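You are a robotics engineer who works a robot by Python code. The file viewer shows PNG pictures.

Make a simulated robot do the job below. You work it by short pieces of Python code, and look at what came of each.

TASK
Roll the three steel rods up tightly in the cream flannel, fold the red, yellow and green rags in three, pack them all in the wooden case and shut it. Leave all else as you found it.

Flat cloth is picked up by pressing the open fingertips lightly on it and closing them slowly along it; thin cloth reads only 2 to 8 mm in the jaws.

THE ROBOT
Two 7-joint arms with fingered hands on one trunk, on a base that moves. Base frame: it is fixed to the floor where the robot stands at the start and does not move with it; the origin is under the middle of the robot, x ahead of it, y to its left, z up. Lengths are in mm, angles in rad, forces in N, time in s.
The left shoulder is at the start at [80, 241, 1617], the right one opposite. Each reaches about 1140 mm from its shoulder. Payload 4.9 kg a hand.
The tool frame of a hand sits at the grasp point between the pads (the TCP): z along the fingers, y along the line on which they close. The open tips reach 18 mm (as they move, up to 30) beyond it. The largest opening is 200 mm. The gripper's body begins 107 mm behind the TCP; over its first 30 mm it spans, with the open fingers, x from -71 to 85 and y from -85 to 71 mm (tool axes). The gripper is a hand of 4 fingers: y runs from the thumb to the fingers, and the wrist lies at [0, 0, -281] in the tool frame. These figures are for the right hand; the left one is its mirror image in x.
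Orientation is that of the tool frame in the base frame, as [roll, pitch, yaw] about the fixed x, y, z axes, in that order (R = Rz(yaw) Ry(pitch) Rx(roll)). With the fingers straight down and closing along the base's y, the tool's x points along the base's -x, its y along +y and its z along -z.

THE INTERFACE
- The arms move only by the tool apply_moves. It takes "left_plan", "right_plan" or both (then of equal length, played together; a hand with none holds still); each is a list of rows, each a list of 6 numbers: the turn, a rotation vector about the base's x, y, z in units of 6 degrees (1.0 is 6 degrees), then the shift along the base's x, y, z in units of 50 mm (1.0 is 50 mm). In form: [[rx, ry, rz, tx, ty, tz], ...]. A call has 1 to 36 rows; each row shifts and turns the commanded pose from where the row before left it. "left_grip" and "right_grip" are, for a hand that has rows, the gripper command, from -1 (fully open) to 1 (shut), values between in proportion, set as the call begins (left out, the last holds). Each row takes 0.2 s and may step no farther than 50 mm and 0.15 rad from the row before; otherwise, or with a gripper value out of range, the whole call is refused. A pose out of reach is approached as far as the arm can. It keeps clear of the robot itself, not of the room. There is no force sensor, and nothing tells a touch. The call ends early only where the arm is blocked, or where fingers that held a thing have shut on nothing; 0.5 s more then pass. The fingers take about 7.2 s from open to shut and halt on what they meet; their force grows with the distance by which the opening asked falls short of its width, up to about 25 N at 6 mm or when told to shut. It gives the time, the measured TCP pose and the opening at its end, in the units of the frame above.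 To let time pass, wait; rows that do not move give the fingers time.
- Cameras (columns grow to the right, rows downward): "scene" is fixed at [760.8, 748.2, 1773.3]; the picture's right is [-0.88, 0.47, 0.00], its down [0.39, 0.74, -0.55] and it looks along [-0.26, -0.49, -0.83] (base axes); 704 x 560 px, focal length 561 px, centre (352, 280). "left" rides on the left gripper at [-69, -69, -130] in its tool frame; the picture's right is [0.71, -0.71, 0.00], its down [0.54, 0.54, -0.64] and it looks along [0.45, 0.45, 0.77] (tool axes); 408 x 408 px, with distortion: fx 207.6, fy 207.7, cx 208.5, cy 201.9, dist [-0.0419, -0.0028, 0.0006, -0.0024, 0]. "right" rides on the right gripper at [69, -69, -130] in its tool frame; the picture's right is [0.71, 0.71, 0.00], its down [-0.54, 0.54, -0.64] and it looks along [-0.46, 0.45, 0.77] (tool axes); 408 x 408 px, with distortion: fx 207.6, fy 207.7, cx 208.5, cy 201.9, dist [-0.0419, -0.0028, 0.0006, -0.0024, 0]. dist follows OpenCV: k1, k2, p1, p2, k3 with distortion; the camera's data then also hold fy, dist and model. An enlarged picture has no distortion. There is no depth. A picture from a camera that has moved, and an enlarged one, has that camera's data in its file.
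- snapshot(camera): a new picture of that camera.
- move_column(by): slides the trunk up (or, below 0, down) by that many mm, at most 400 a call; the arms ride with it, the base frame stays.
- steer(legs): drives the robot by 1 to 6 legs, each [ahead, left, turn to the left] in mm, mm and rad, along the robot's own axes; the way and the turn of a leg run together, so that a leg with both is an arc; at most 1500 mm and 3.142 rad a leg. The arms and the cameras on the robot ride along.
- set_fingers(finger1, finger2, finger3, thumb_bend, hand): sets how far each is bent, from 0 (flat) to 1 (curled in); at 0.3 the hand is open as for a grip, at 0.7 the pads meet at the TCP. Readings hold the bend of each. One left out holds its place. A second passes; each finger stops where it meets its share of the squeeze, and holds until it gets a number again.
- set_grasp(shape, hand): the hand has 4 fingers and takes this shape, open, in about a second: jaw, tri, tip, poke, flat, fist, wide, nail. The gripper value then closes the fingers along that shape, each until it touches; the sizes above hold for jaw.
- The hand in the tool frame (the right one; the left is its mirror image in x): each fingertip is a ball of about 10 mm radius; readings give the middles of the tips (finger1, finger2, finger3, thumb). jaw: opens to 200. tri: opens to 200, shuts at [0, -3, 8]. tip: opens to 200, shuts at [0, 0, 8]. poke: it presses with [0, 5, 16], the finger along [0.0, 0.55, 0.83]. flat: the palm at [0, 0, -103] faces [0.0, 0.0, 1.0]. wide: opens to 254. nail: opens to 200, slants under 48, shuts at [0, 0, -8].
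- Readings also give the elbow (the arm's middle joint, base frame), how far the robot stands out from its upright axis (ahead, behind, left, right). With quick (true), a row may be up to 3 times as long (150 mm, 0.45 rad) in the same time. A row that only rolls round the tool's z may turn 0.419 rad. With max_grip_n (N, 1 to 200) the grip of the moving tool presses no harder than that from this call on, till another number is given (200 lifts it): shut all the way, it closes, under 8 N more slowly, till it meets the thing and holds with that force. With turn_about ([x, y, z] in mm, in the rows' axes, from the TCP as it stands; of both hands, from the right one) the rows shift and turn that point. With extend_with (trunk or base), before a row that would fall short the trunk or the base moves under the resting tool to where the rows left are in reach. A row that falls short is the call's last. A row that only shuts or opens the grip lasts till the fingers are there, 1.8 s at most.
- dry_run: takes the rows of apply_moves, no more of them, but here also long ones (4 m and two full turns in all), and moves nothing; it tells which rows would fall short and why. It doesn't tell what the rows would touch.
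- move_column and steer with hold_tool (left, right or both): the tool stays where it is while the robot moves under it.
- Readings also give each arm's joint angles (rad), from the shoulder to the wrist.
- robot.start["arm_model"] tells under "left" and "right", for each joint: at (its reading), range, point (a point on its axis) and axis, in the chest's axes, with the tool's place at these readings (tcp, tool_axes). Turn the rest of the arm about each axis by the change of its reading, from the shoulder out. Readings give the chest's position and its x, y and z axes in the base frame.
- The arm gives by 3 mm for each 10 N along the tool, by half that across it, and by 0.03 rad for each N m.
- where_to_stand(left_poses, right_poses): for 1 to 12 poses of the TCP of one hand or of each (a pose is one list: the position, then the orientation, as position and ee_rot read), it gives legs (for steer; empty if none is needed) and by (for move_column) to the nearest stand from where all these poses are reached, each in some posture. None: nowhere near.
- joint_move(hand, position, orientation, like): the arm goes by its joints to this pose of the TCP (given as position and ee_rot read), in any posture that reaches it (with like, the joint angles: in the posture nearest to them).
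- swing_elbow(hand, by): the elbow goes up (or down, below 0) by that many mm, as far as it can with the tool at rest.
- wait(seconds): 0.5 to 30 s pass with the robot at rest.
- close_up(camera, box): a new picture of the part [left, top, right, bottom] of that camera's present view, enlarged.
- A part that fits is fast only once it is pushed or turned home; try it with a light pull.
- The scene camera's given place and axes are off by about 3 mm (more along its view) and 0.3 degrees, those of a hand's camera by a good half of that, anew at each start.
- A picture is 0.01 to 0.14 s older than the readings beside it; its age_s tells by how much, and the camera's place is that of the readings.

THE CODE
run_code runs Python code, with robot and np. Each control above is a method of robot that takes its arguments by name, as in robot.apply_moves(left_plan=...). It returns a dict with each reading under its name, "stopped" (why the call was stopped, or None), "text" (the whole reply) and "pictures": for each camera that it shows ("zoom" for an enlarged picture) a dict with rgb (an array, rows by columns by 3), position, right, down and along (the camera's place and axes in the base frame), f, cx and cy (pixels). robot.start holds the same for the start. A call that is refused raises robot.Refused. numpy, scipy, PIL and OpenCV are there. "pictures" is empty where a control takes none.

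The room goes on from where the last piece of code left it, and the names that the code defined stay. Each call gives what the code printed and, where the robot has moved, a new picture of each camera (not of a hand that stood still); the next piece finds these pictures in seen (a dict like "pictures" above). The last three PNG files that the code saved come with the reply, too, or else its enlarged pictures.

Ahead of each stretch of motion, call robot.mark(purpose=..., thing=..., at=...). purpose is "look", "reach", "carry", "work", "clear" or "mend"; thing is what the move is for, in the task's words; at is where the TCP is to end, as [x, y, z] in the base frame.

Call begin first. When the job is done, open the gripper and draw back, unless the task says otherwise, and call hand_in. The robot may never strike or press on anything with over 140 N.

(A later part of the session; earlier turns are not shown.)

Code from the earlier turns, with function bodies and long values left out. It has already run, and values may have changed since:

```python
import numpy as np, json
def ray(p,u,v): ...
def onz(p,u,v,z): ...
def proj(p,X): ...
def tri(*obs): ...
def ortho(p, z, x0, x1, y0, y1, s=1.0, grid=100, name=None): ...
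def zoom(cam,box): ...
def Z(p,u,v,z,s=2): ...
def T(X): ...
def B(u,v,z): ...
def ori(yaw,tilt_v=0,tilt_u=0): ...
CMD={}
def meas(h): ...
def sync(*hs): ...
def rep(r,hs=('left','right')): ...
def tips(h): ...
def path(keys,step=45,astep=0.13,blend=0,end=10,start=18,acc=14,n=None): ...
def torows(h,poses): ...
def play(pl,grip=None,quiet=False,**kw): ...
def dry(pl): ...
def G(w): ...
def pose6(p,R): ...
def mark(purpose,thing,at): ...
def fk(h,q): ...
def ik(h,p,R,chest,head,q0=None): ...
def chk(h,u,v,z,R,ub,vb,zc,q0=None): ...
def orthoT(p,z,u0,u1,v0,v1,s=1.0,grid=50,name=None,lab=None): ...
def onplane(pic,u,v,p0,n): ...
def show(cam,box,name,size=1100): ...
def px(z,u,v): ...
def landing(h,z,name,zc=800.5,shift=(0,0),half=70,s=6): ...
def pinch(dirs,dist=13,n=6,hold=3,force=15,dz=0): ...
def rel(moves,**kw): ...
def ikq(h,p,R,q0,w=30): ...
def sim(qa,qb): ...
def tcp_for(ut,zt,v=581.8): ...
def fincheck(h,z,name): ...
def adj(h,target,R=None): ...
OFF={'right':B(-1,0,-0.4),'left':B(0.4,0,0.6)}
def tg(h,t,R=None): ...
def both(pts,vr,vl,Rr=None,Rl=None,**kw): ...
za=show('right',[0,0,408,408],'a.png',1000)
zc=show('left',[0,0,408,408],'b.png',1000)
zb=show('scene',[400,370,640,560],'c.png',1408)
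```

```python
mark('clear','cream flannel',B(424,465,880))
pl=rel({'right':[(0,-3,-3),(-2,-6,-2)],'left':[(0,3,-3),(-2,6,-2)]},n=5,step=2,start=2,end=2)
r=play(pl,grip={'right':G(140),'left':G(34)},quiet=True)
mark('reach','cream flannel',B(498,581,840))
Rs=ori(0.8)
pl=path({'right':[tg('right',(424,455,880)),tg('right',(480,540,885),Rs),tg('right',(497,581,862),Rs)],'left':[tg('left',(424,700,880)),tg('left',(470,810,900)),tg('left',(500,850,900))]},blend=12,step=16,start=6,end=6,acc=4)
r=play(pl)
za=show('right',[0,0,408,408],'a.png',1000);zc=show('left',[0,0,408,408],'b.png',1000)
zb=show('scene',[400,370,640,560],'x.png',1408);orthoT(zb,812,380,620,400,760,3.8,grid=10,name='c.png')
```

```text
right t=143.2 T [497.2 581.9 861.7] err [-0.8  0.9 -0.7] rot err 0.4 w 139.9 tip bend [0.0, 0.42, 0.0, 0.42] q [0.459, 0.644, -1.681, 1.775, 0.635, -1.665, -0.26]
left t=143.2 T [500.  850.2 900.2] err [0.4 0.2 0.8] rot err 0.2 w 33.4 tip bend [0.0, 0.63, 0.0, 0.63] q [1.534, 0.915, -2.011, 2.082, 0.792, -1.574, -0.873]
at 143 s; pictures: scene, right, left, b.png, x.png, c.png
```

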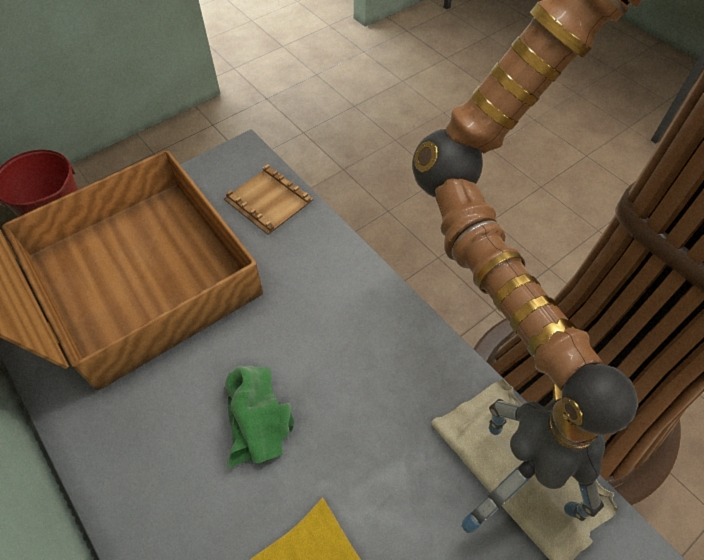

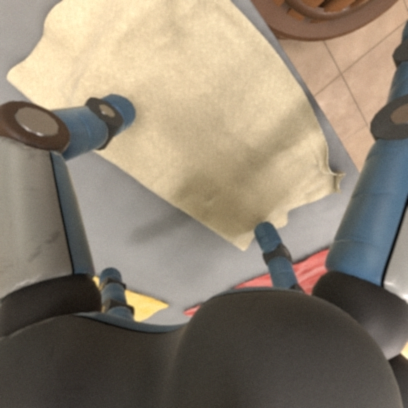

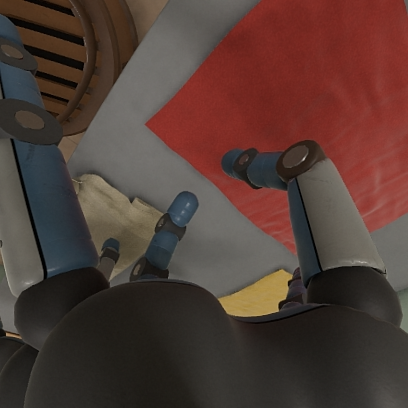

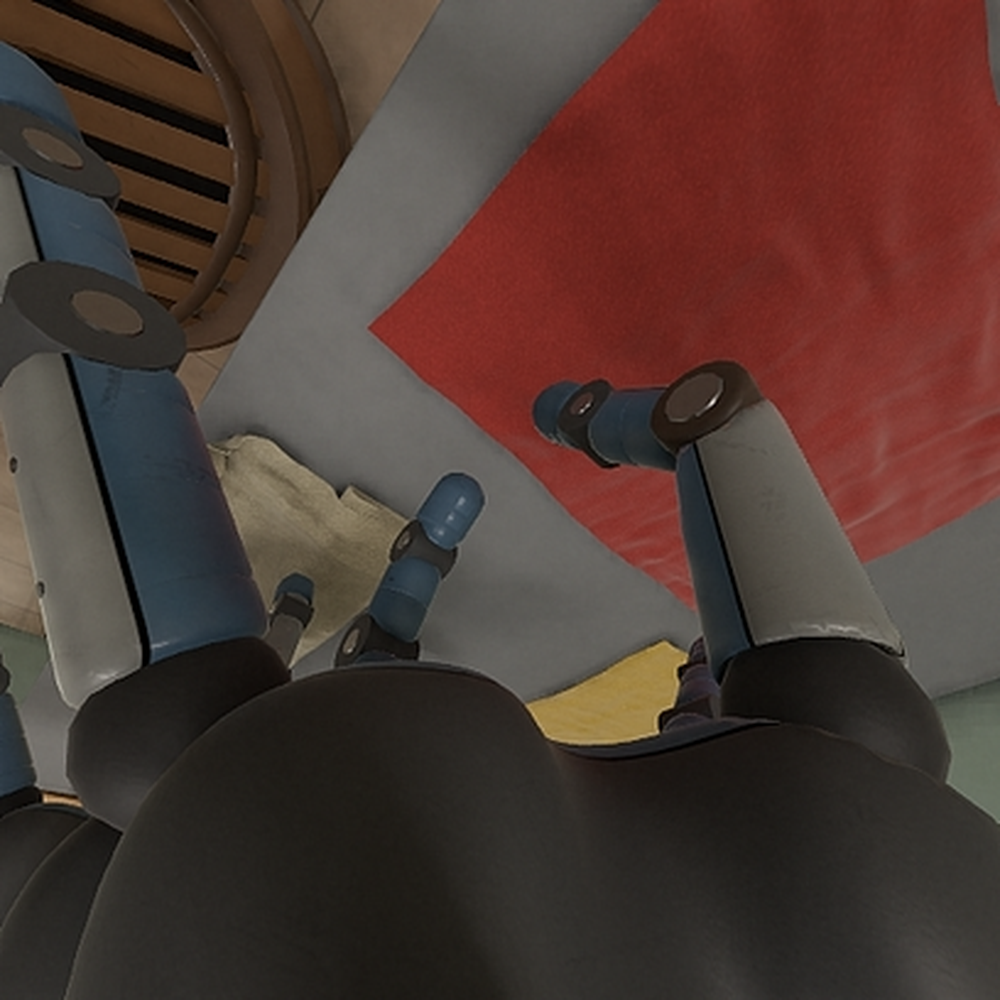

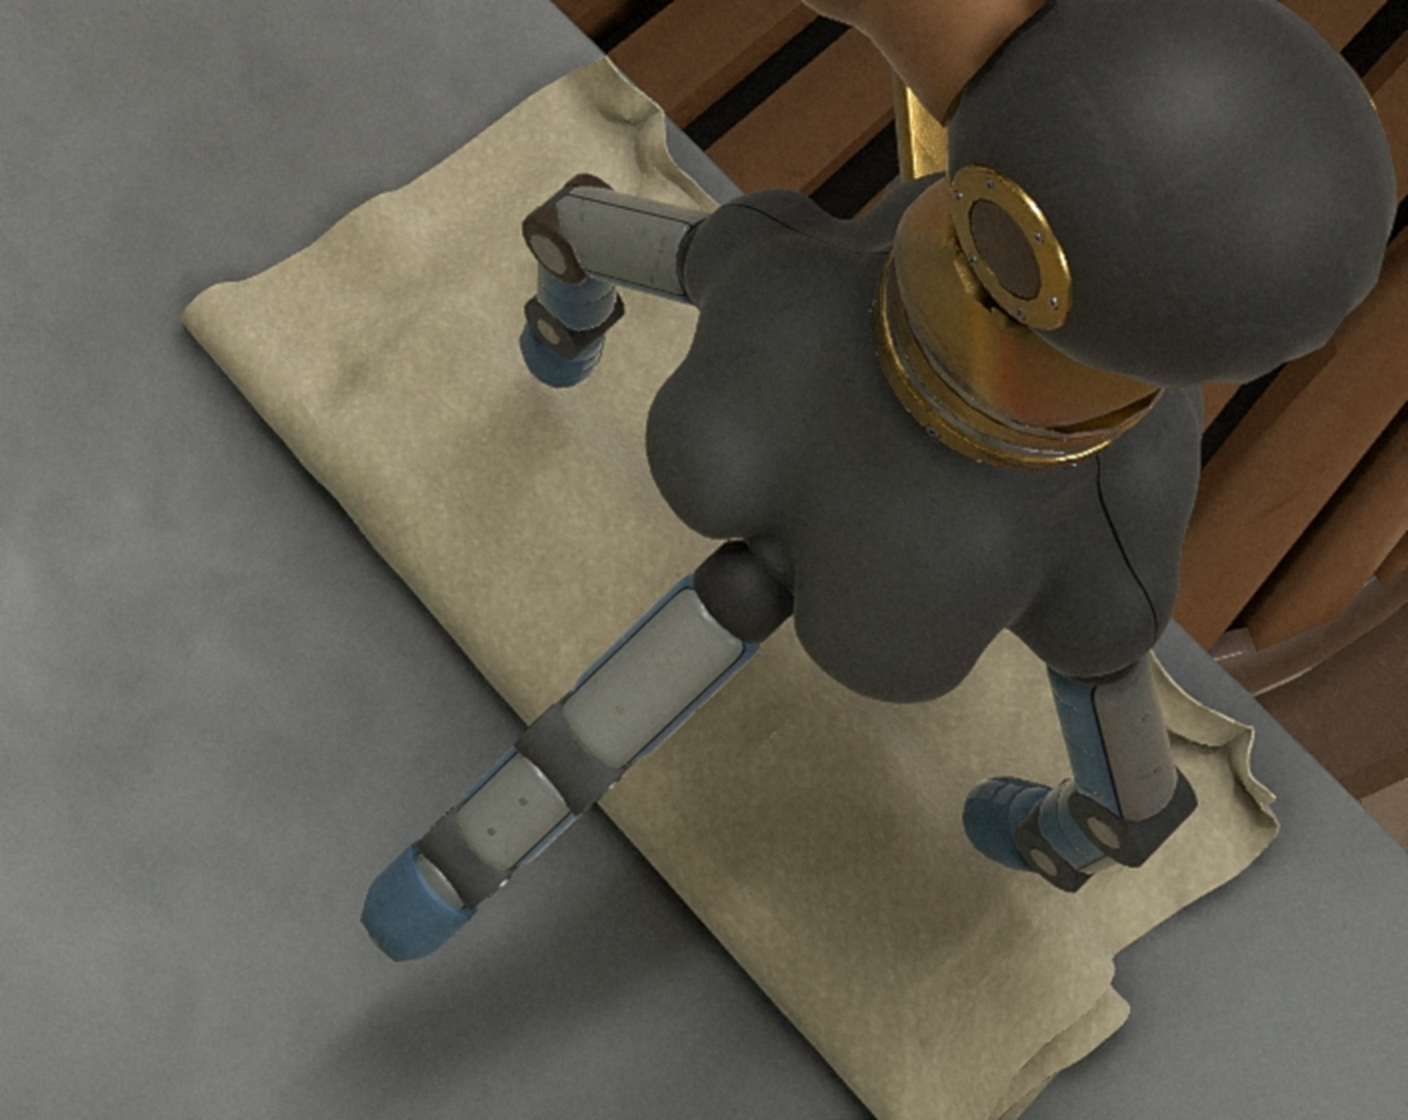

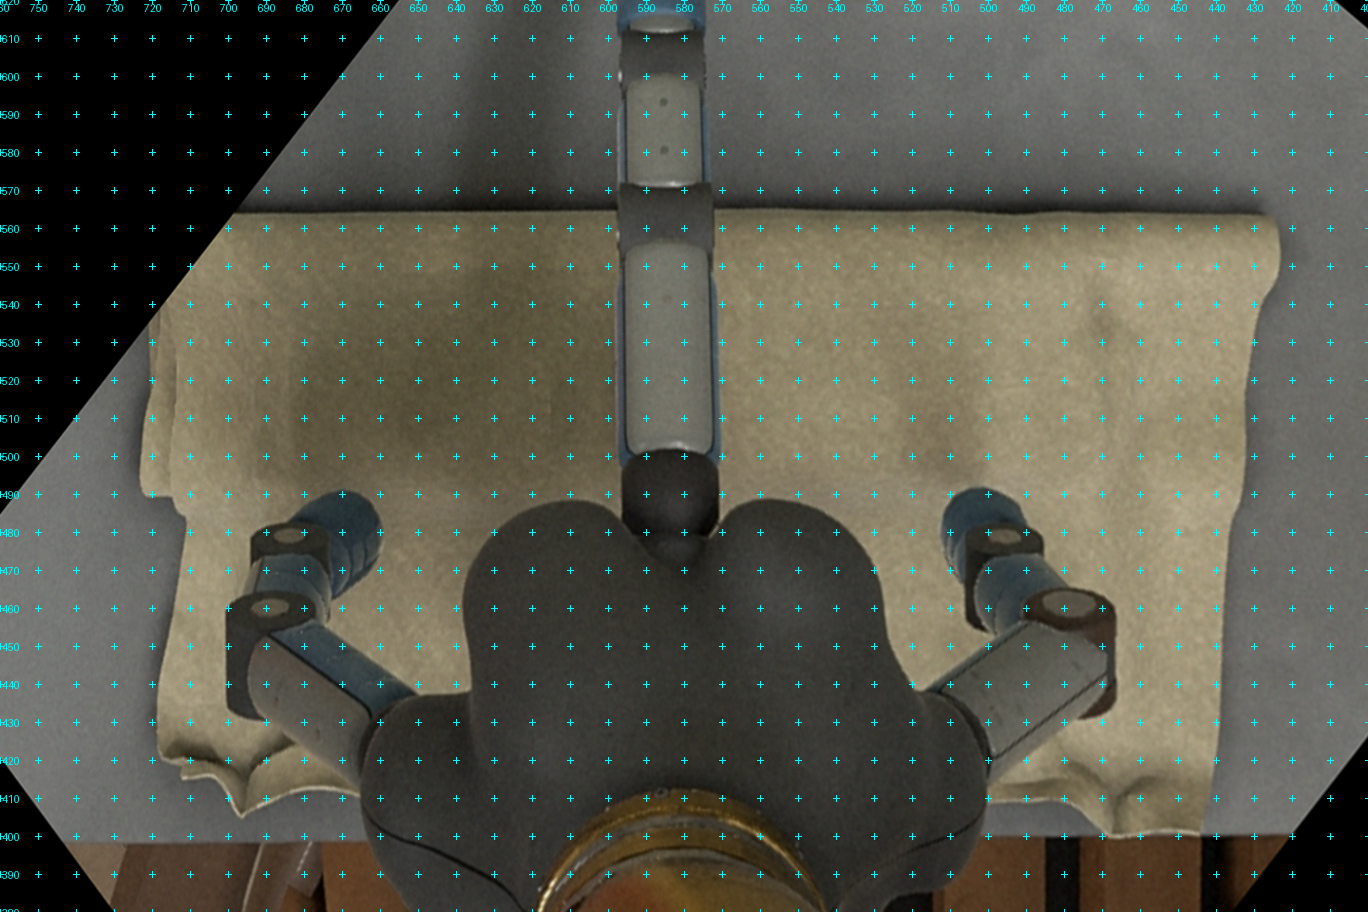

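```python
def stroke(A0,zc,ph0=-45,ph1=38,d=21.9,Rr=22.3,ind=2.4,ds=3.6,v=581.5):
    """fingertip track that rolls a flat row of three rods forward; zc = height of tip centre when just touching a crest"""
    g=np.degrees(np.arcsin(d/2/Rr));segs=[(0,ph0,g),(1,-g,g),(2,-g,ph1)];X=[];x=0
    for k,a0,a1 in segs:
        for a in np.linspace(a0,a1,40):
            xx=x+Rr*np.radians(a-a0);aa=np.radians(a)
            z=zc-Rr*(1-np.cos(aa));
            if (k>0 or a>0) and (k<2 or a<0): z=zc-0.5*Rr*(1-np.cos(aa))
            X.append((xx,A0+k*d+xx+Rr*np.sin(aa),z-ind))
        x+=Rr*np.radians(a1-a0)
    X=np.array(X);n=int(np.ceil(x/ds));xs=np.linspace(0,x,n+1)
    pts=[(np.interp(s,X[:,0],X[:,1]),np.interp(s,X[:,0],X[:,2])) for s in xs]
    return pts,x
Rs=ori(0.3)
pts,adv=stroke(506,832.9);print(len(pts),adv,pts[0],pts[-1])
OFF['right']=B(-0.6,0.5,-0.4)
u0,z0=pts[0];u1,z1=pts[-1]
seq=[(u0,z0+18),(u0-0.5,z0+9),(u0-1,z0+3)]+pts+[(u1+1,z1+6),(u1-4,z1+18),(u1-18,z1+28)]
mark('work','cream flannel',B(u1,581.5,z1+8))
r=play({'right':[tg('right',(u,581.5,z+8.2),Rs) for u,z in seq]});print(r['right_fingertips'])
za=show('right',[0,0,408,408],'a.png',1000)
zb=show('scene',[380,370,620,560],'b.png',1408);orthoT(zb,812,460,700,400,760,3.8,grid=10,name='c.png')
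```

```text
23 78.08827841077446 (np.float64(490.23151877954), np.float64(823.96848122046)) (np.float64(641.6175293105366), np.float64(825.7726398054299))
right t=149.5 T [623.7 581.8 861.9] err [-0.5  0.8 -0.5] rot err 0.3 w 140.8 tip bend [0.0, 0.42, 0.0, 0.42] q [0.288, 0.763, -1.473, 1.47, 0.754, -1.56, -0.431]
[[146.0, -0.5, -12.7], [0.1, 79.8, 7.8], [-146.9, 0.6, -12.9], [0.1, -80.2, 7.7]]
at 149 s; pictures: scene, right, a.png, b.png, c.png
```

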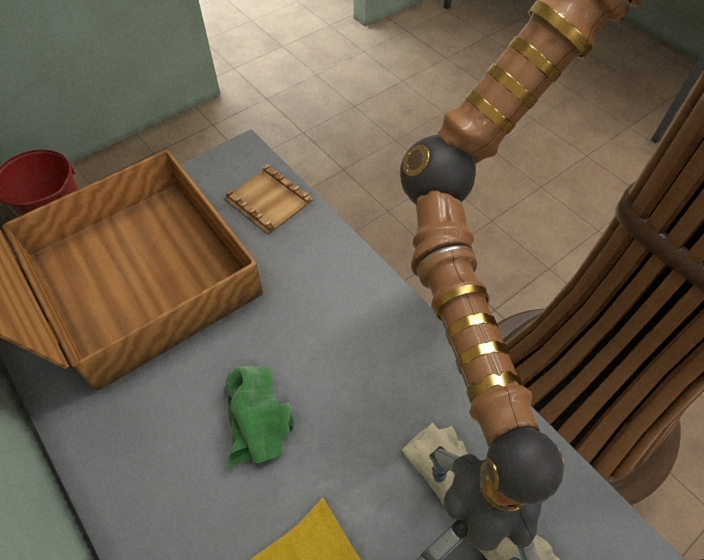

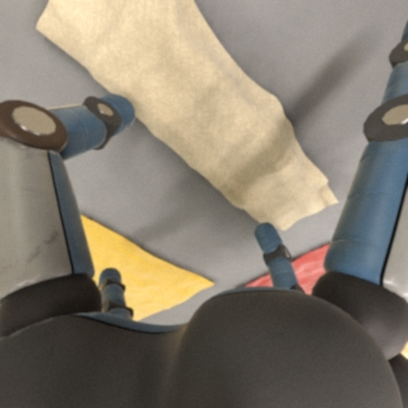

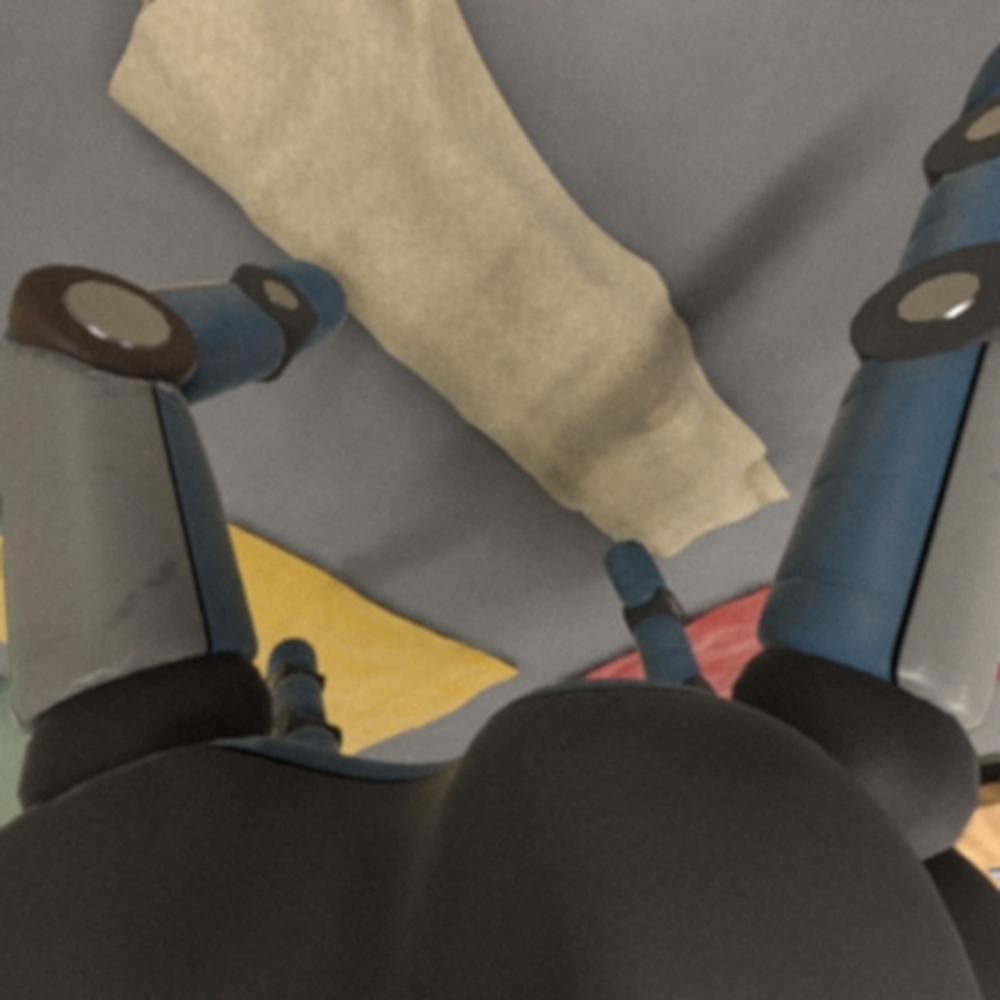

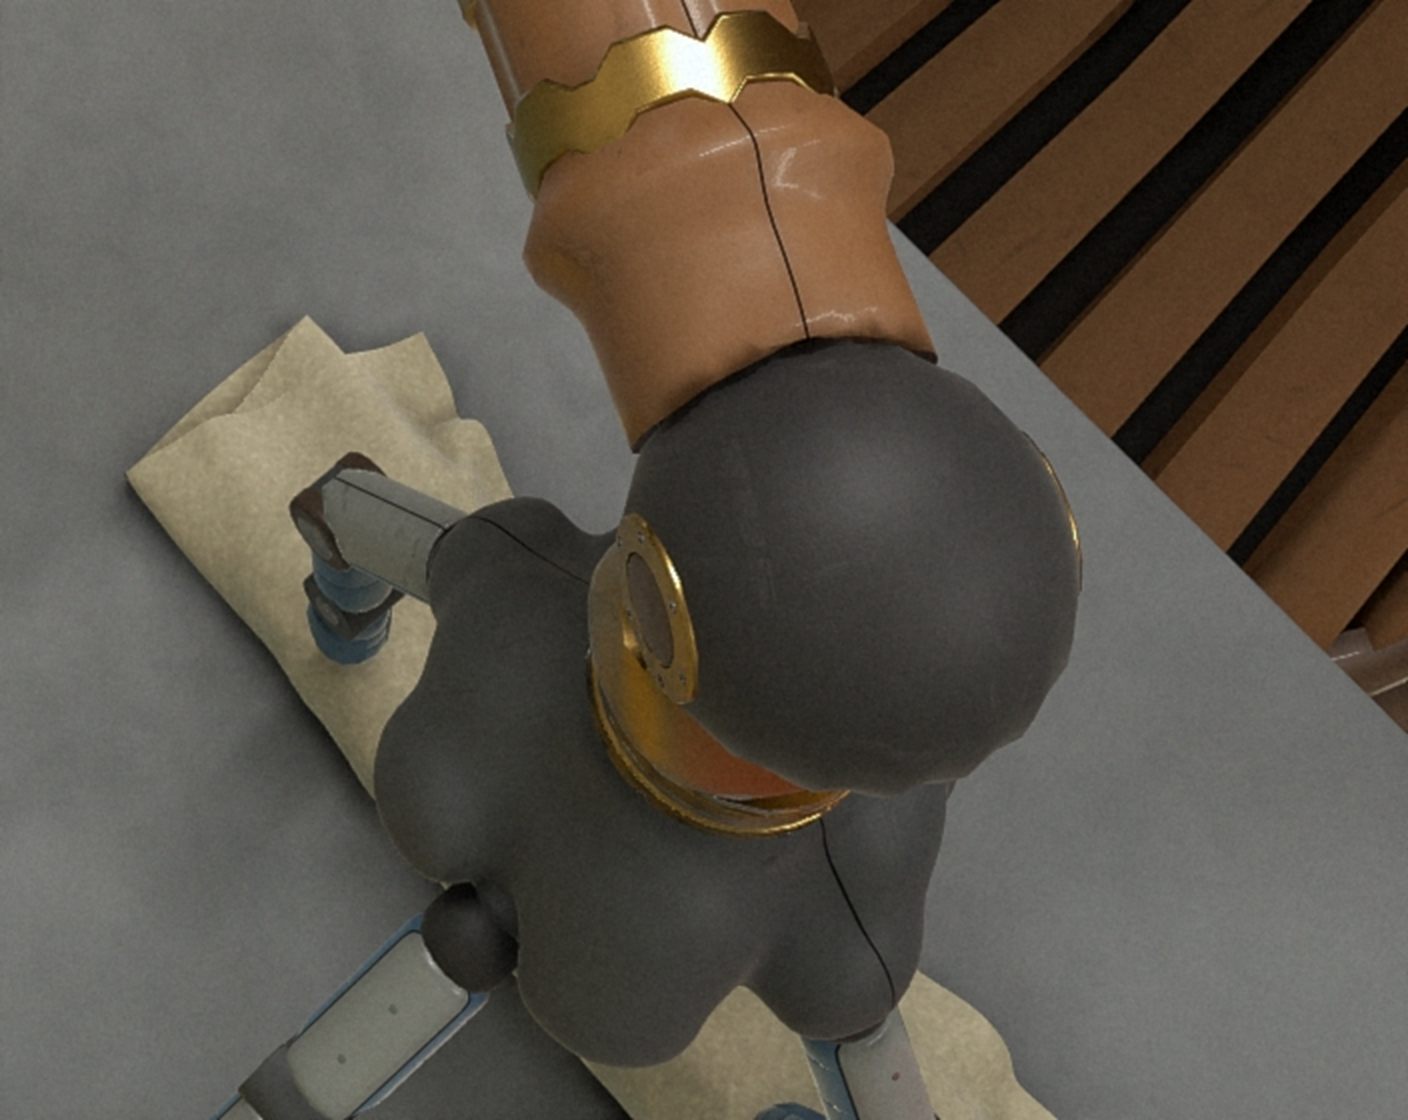

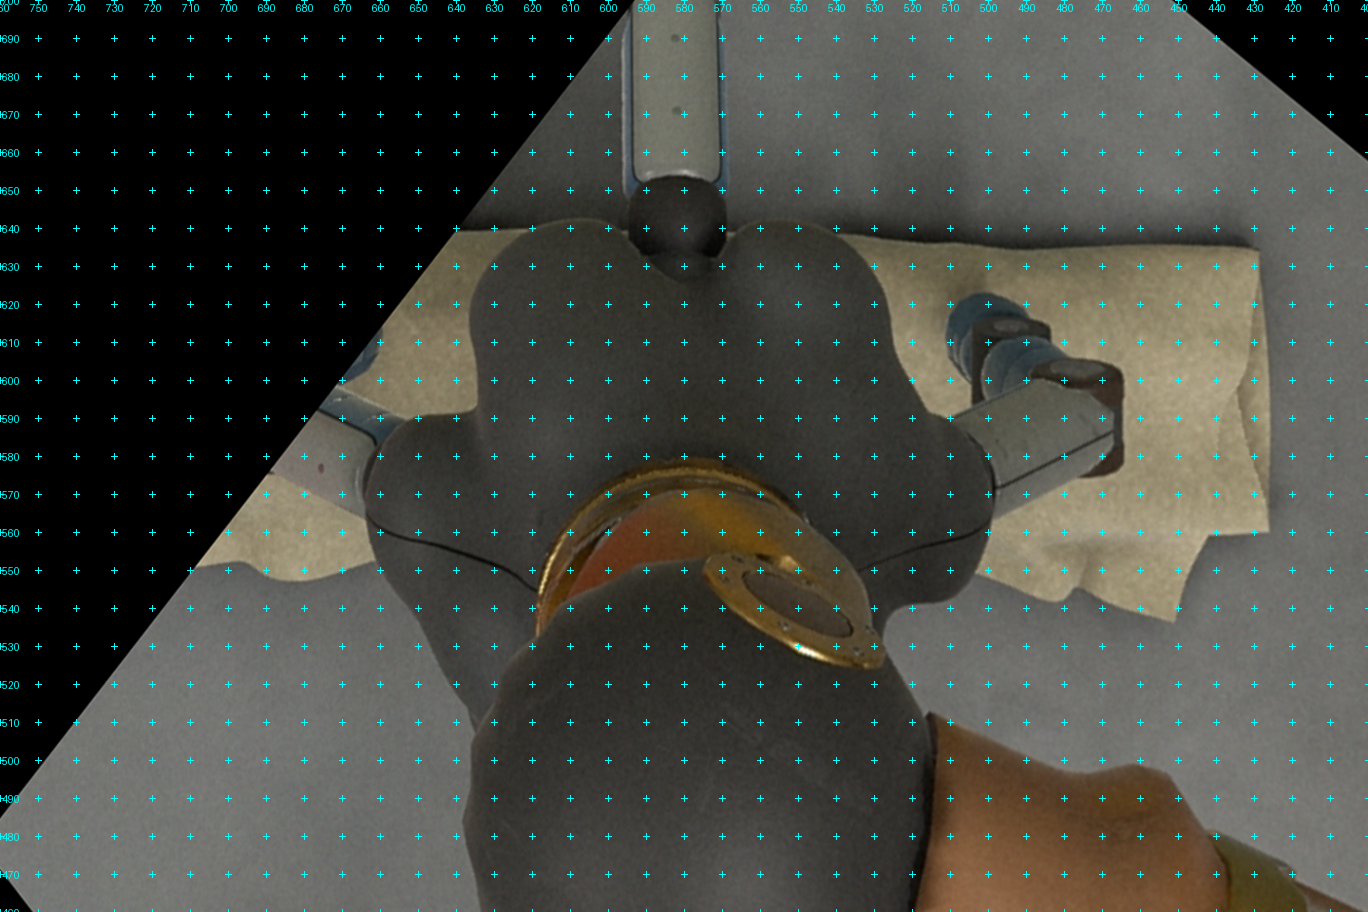

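```python
import inspect
print(T(meas('right')[0]) if isinstance(meas('right'),tuple) else meas('right'))
print(tips('right'))
s=robot.snapshot(camera='scene')['pictures']['scene']
r=robot.snapshot(camera='right')['pictures']['right']
from PIL import Image
Image.fromarray(s['rgb']).resize((1408,1120),Image.LANCZOS).save('s.png')
Image.fromarray(r['rgb']).resize((1000,1000),Image.LANCZOS).save('r.png')
print(stroke(580,833.5))
```

```text
[623.7 581.8 861.9]
[[477.6 581.1 874. ]
 [623.5 661.6 854.2]
 [770.5 582.6 875.4]
 [623.7 501.6 854.1]]
([(np.float64(564.23151877954), np.float64(824.5684812204601)), (np.float64(570.4808321541158), np.float64(826.8667138481603)), (np.float64(577.0594361925795), np.float64(828.7088576572228)), (np.float64(583.8912214450085), np.float64(830.0486897259414)), (np.float64(590.8937533074725), np.float64(830.8525435217398)), (np.float64(597.9802869713005), np.float64(831.0986212888776)), (np.float64(605.0606733421911), np.float64(830.9386674404608)), (np.float64(612.0457845690831), np.float64(830.5013038460372)), (np.float64(618.8493344543136), np.float64(829.7977389822356)), (np.float64(625.5858188853465), np.float64(830.3067093752662)), (np.float64(632.5227801980998), np.float64(830.8302016567578)), (np.float64(639.5828197643624), np.float64(831.0786356700293)), (np.float64(646.6771999732439), np.float64(831.0457379111524)), (np.float64(653.7163170903788), np.float64(830.732345248794)), (np.float64(660.6119656157738), np.float64(830.1463836454473)), (np.float64(667.3233228371265), np.float64(829.9850557135537)), (np.float64(674.1771829843567), np.float64(830.6276052655077)), (np.float64(681.1925102841399), np.float64(831.0009044958788)), (np.float64(688.282373547092), np.float64(831.0911855080218)), (np.float64(695.3573536162821), np.float64(830.7151141878851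)), (np.float64(702.3279130937508), np.float64(829.7844728911653)), (np.float64(709.1083204550514), np.float64(828.3247837872577)), (np.float64(715.6175293105366), np.float64(826.3726398054299))], np.float64(78.08827841077446))
at 149 s; pictures: s.png, r.png
```

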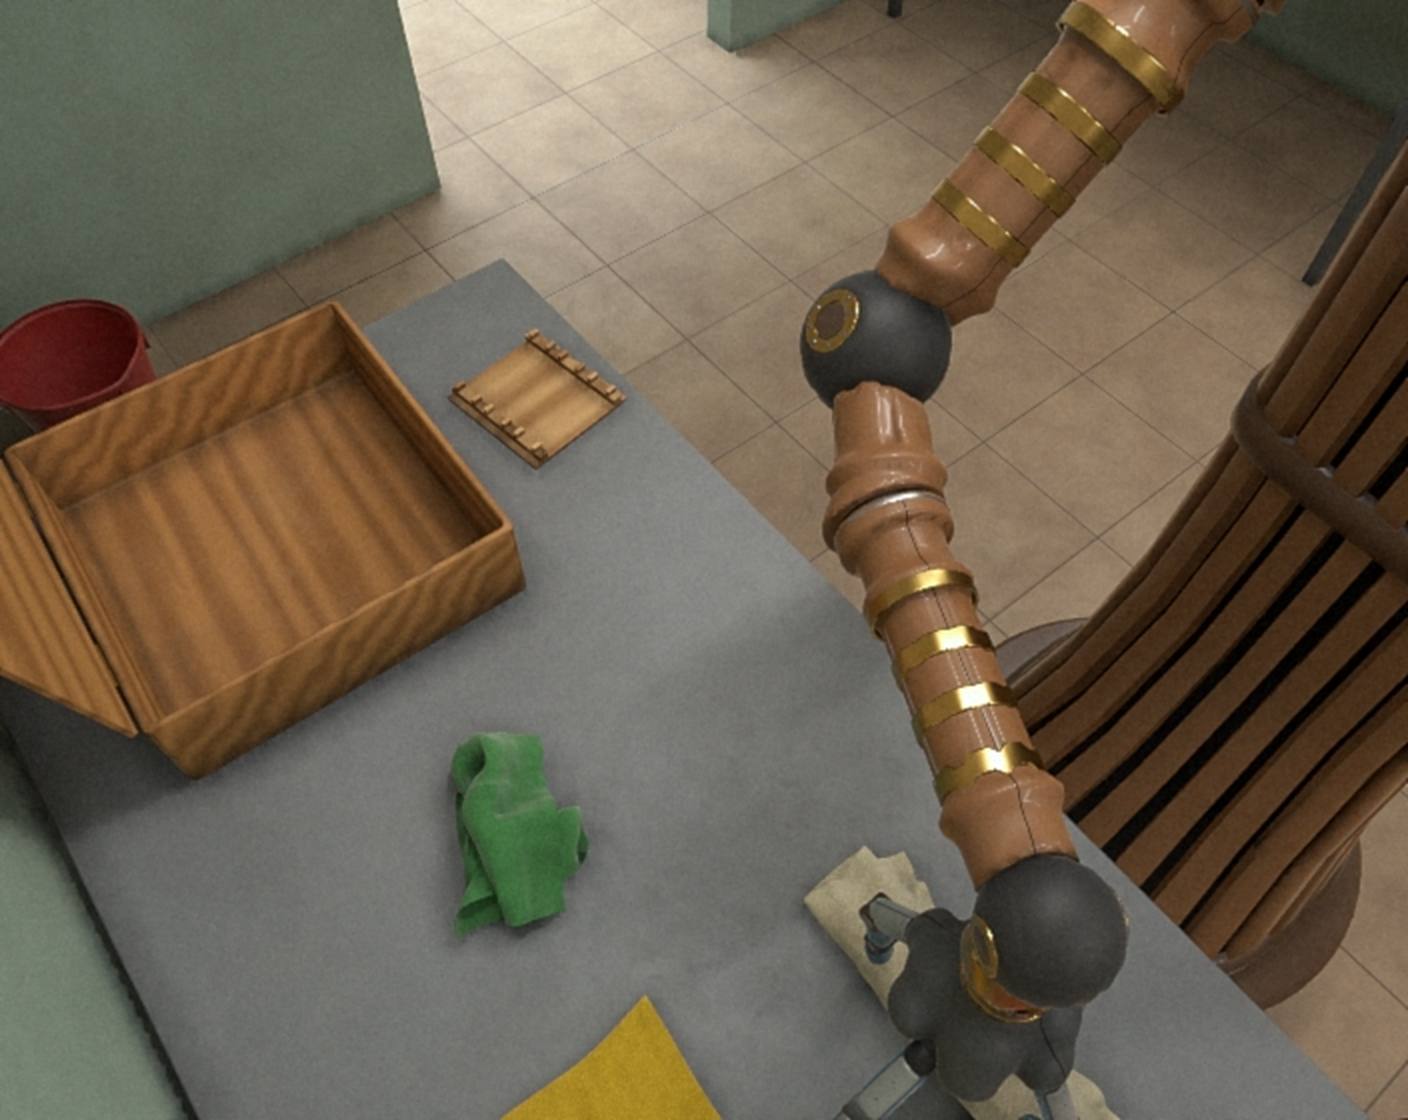

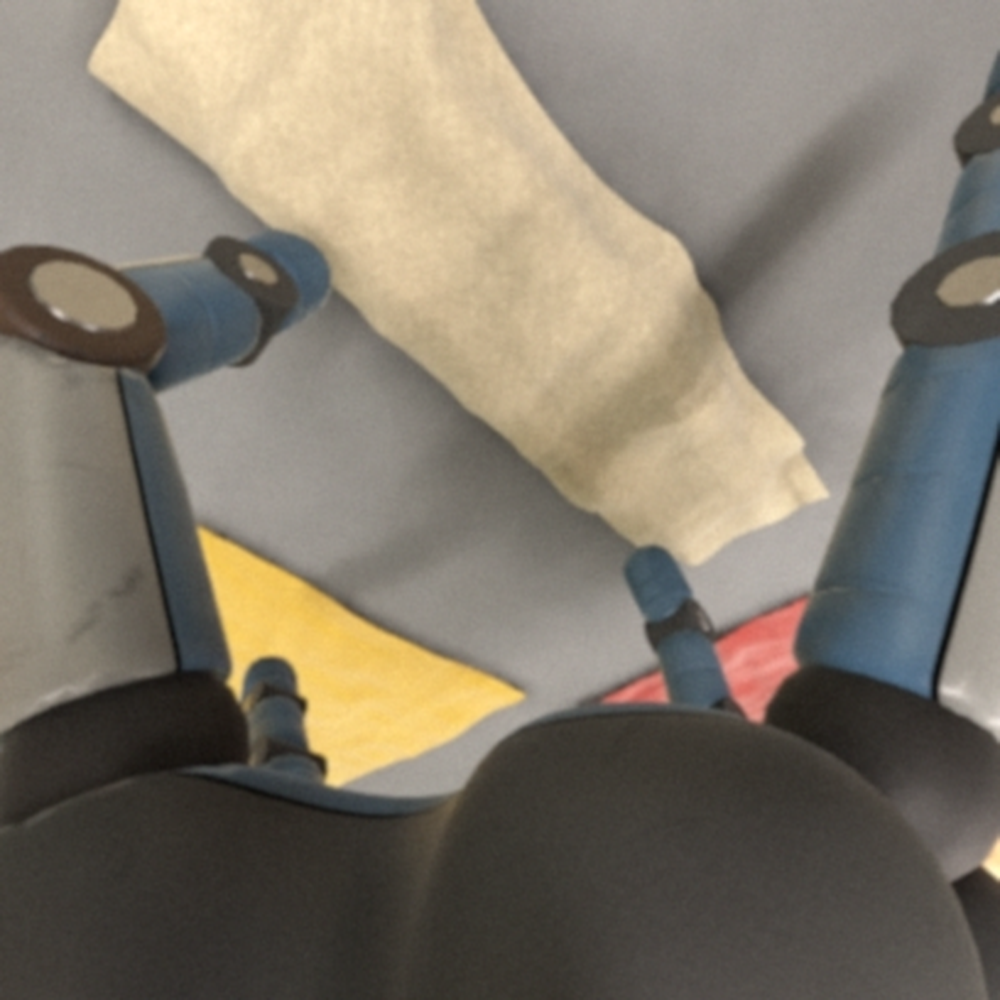

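```python
zs=show('scene',[380,400,600,560],'zs.png')
zr=zoom('right',[0,0,408,300])
orthoT(zr,815,500,760,400,760,s=3,grid=20,name='or.png')
zl=show('left',[0,0,408,408],'zl.png')
```

```text
at 149 s; pictures: zs.png, or.png, zl.png
```

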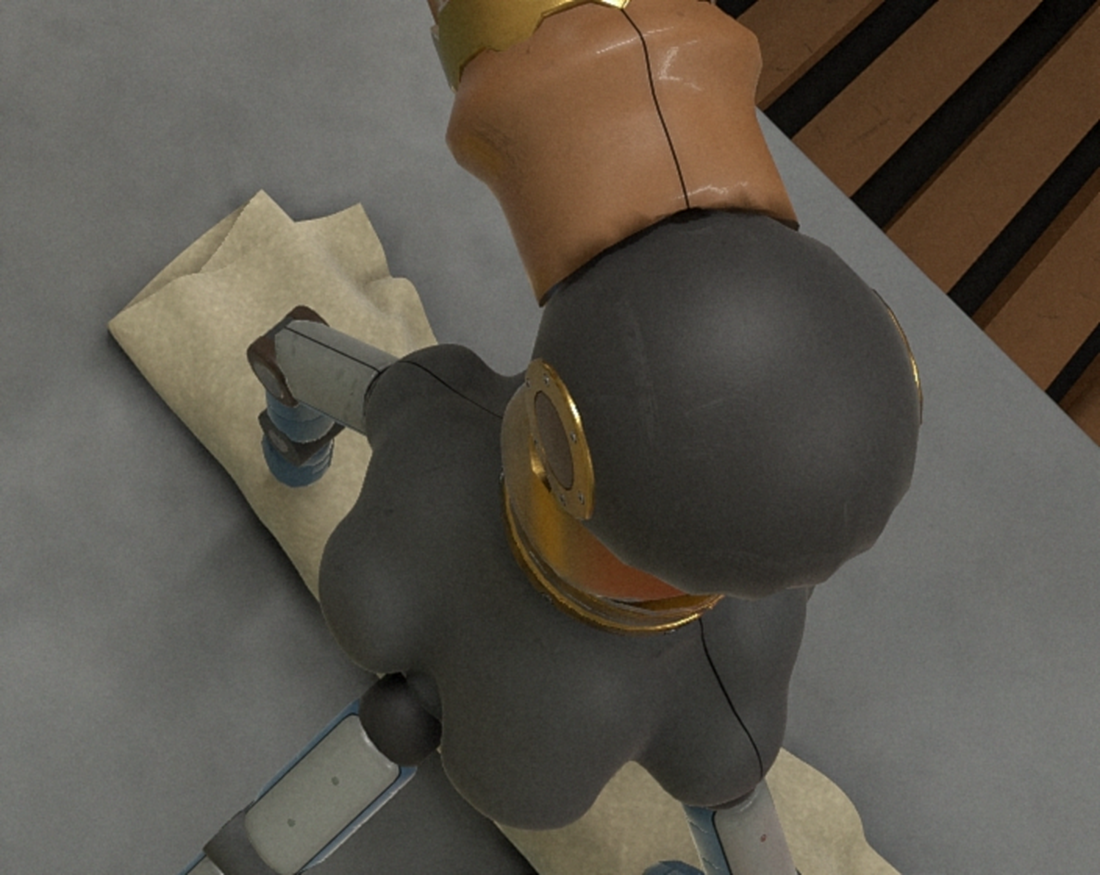

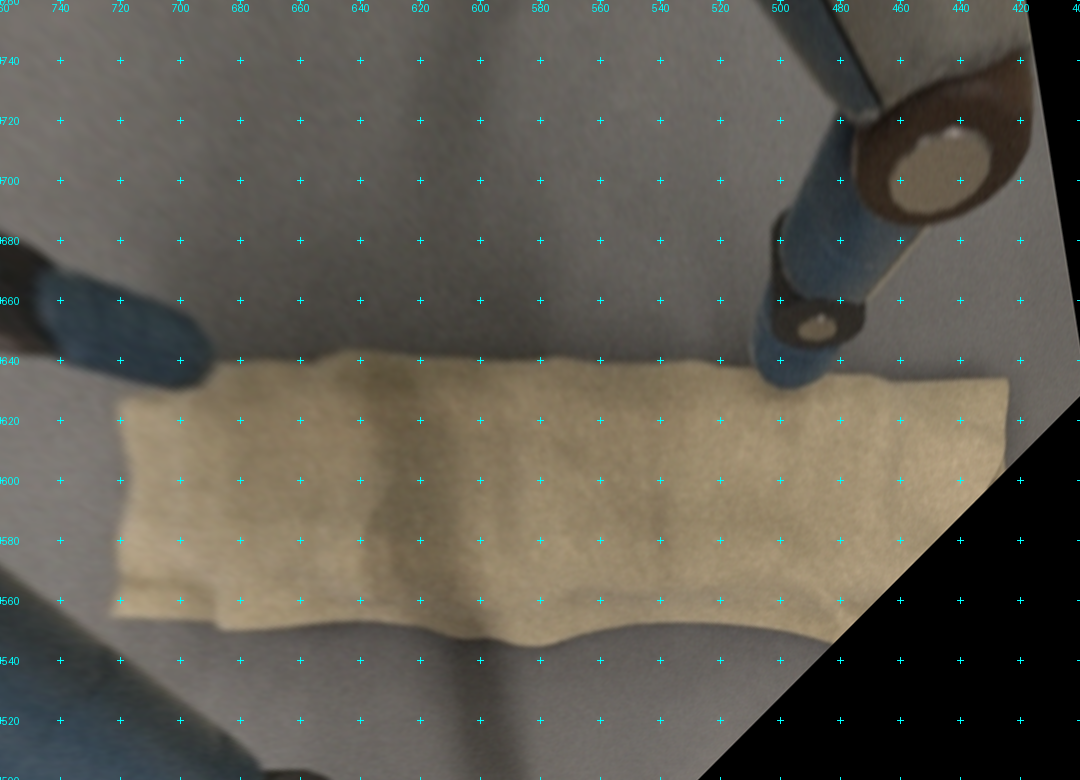

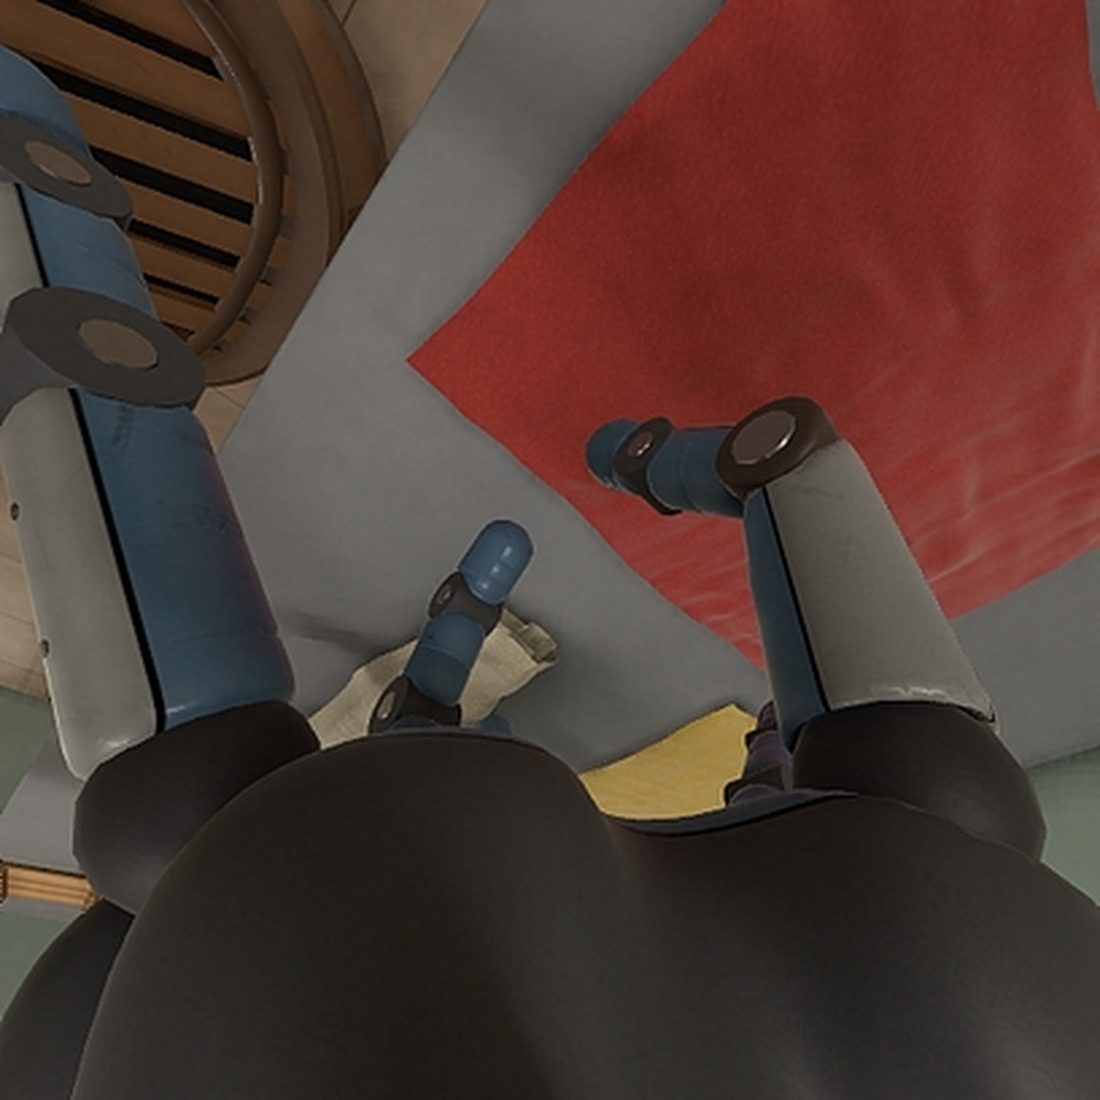

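```python
pts,adv=stroke(581,833.5)
u0,z0=pts[0];u1,z1=pts[-1]
seq=[(u0+8,z0+24),(u0,z0+16),(u0-.5,z0+9),(u0-1,z0+3)]+pts+[(u1+1,z1+6),(u1-4,z1+18),(u1-15,z1+40),(u1-30,z1+62)]
# turn the sequence into rows directly
def rows_from(h,poses):
    from scipy.spatial.transform import Rotation as Ro
    p,R=CMD[h]; out=[]
    for q,S in poses:
        out.append(list((S*R.inv()).as_rotvec()/np.radians(6))+list((np.array(q)-p)/50)); p,R=np.array(q),S
    return out
print(CMD['right'], tg('right',(seq[0][0],581.5,seq[0][1]+8.2),Rs))
pl=rel({'right':[(0,0,5)]})
print(type(pl), pl if not isinstance(pl,dict) else {k:(type(v),len(v),v[:2]) for k,v in pl.items()})
print(len(seq))
```

```text
(array([514.8, 679.9, 862.4]), Rotation.from_matrix(array([[-1. , -0.2,  0. ],
                            [-0.2,  1. ,  0. ],
                            [-0. ,  0. , -1. ]]))) (array([465.1, 671.2, 857.2]), Rotation.from_matrix(array([[-1. , -0.2,  0. ],
                            [-0.2,  1. ,  0. ],
                            [-0. ,  0. , -1. ]])))
<class 'dict'> {'right': (<class 'list'>, 1, [(array([514.8, 679.9, 867.4]), Rotation.from_matrix(array([[-1. , -0.2,  0. ],
                            [-0.2,  1. ,  0. ],
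                            [-0. ,  0. , -1. ]])))])}
31
at 149 s; pictures: none, as the robot has not moved
```

```python
seq=[(612,853.5),(590,852),(u0+8,z0+24),(u0,z0+16),(u0-.5,z0+9),(u0-1,z0+3)]+pts+[(u1+1,z1+6),(u1-4,z1+18),(u1-15,z1+40),(u1-30,z1+62)]
pl={'right':[tg('right',(u,581.5,z+8.2),Rs) for u,z in seq]}
print(len(seq))
mark('work','cream flannel with the rods: roll it on',pl['right'][-1][0])
r=play(pl)
zs=show('scene',[350,400,570,560],'zs.png')
zr=zoom('right',[0,0,408,300])
orthoT(zr,815,540,800,400,760,s=3,grid=20,name='or.png')
zl=show('left',[150,180,300,300],'zl.png')
```

```text
33
right t=156.5 T [686.5 582.  896.2] err [-0.8  1.  -0.8] rot err 0.3 w 139.7 tip bend [0.0, 0.42, 0.0, 0.42] q [0.211, 0.864, -1.389, 1.344, 0.84, -1.552, -0.503]
at 156 s; pictures: scene, right, zs.png, or.png, zl.png
```

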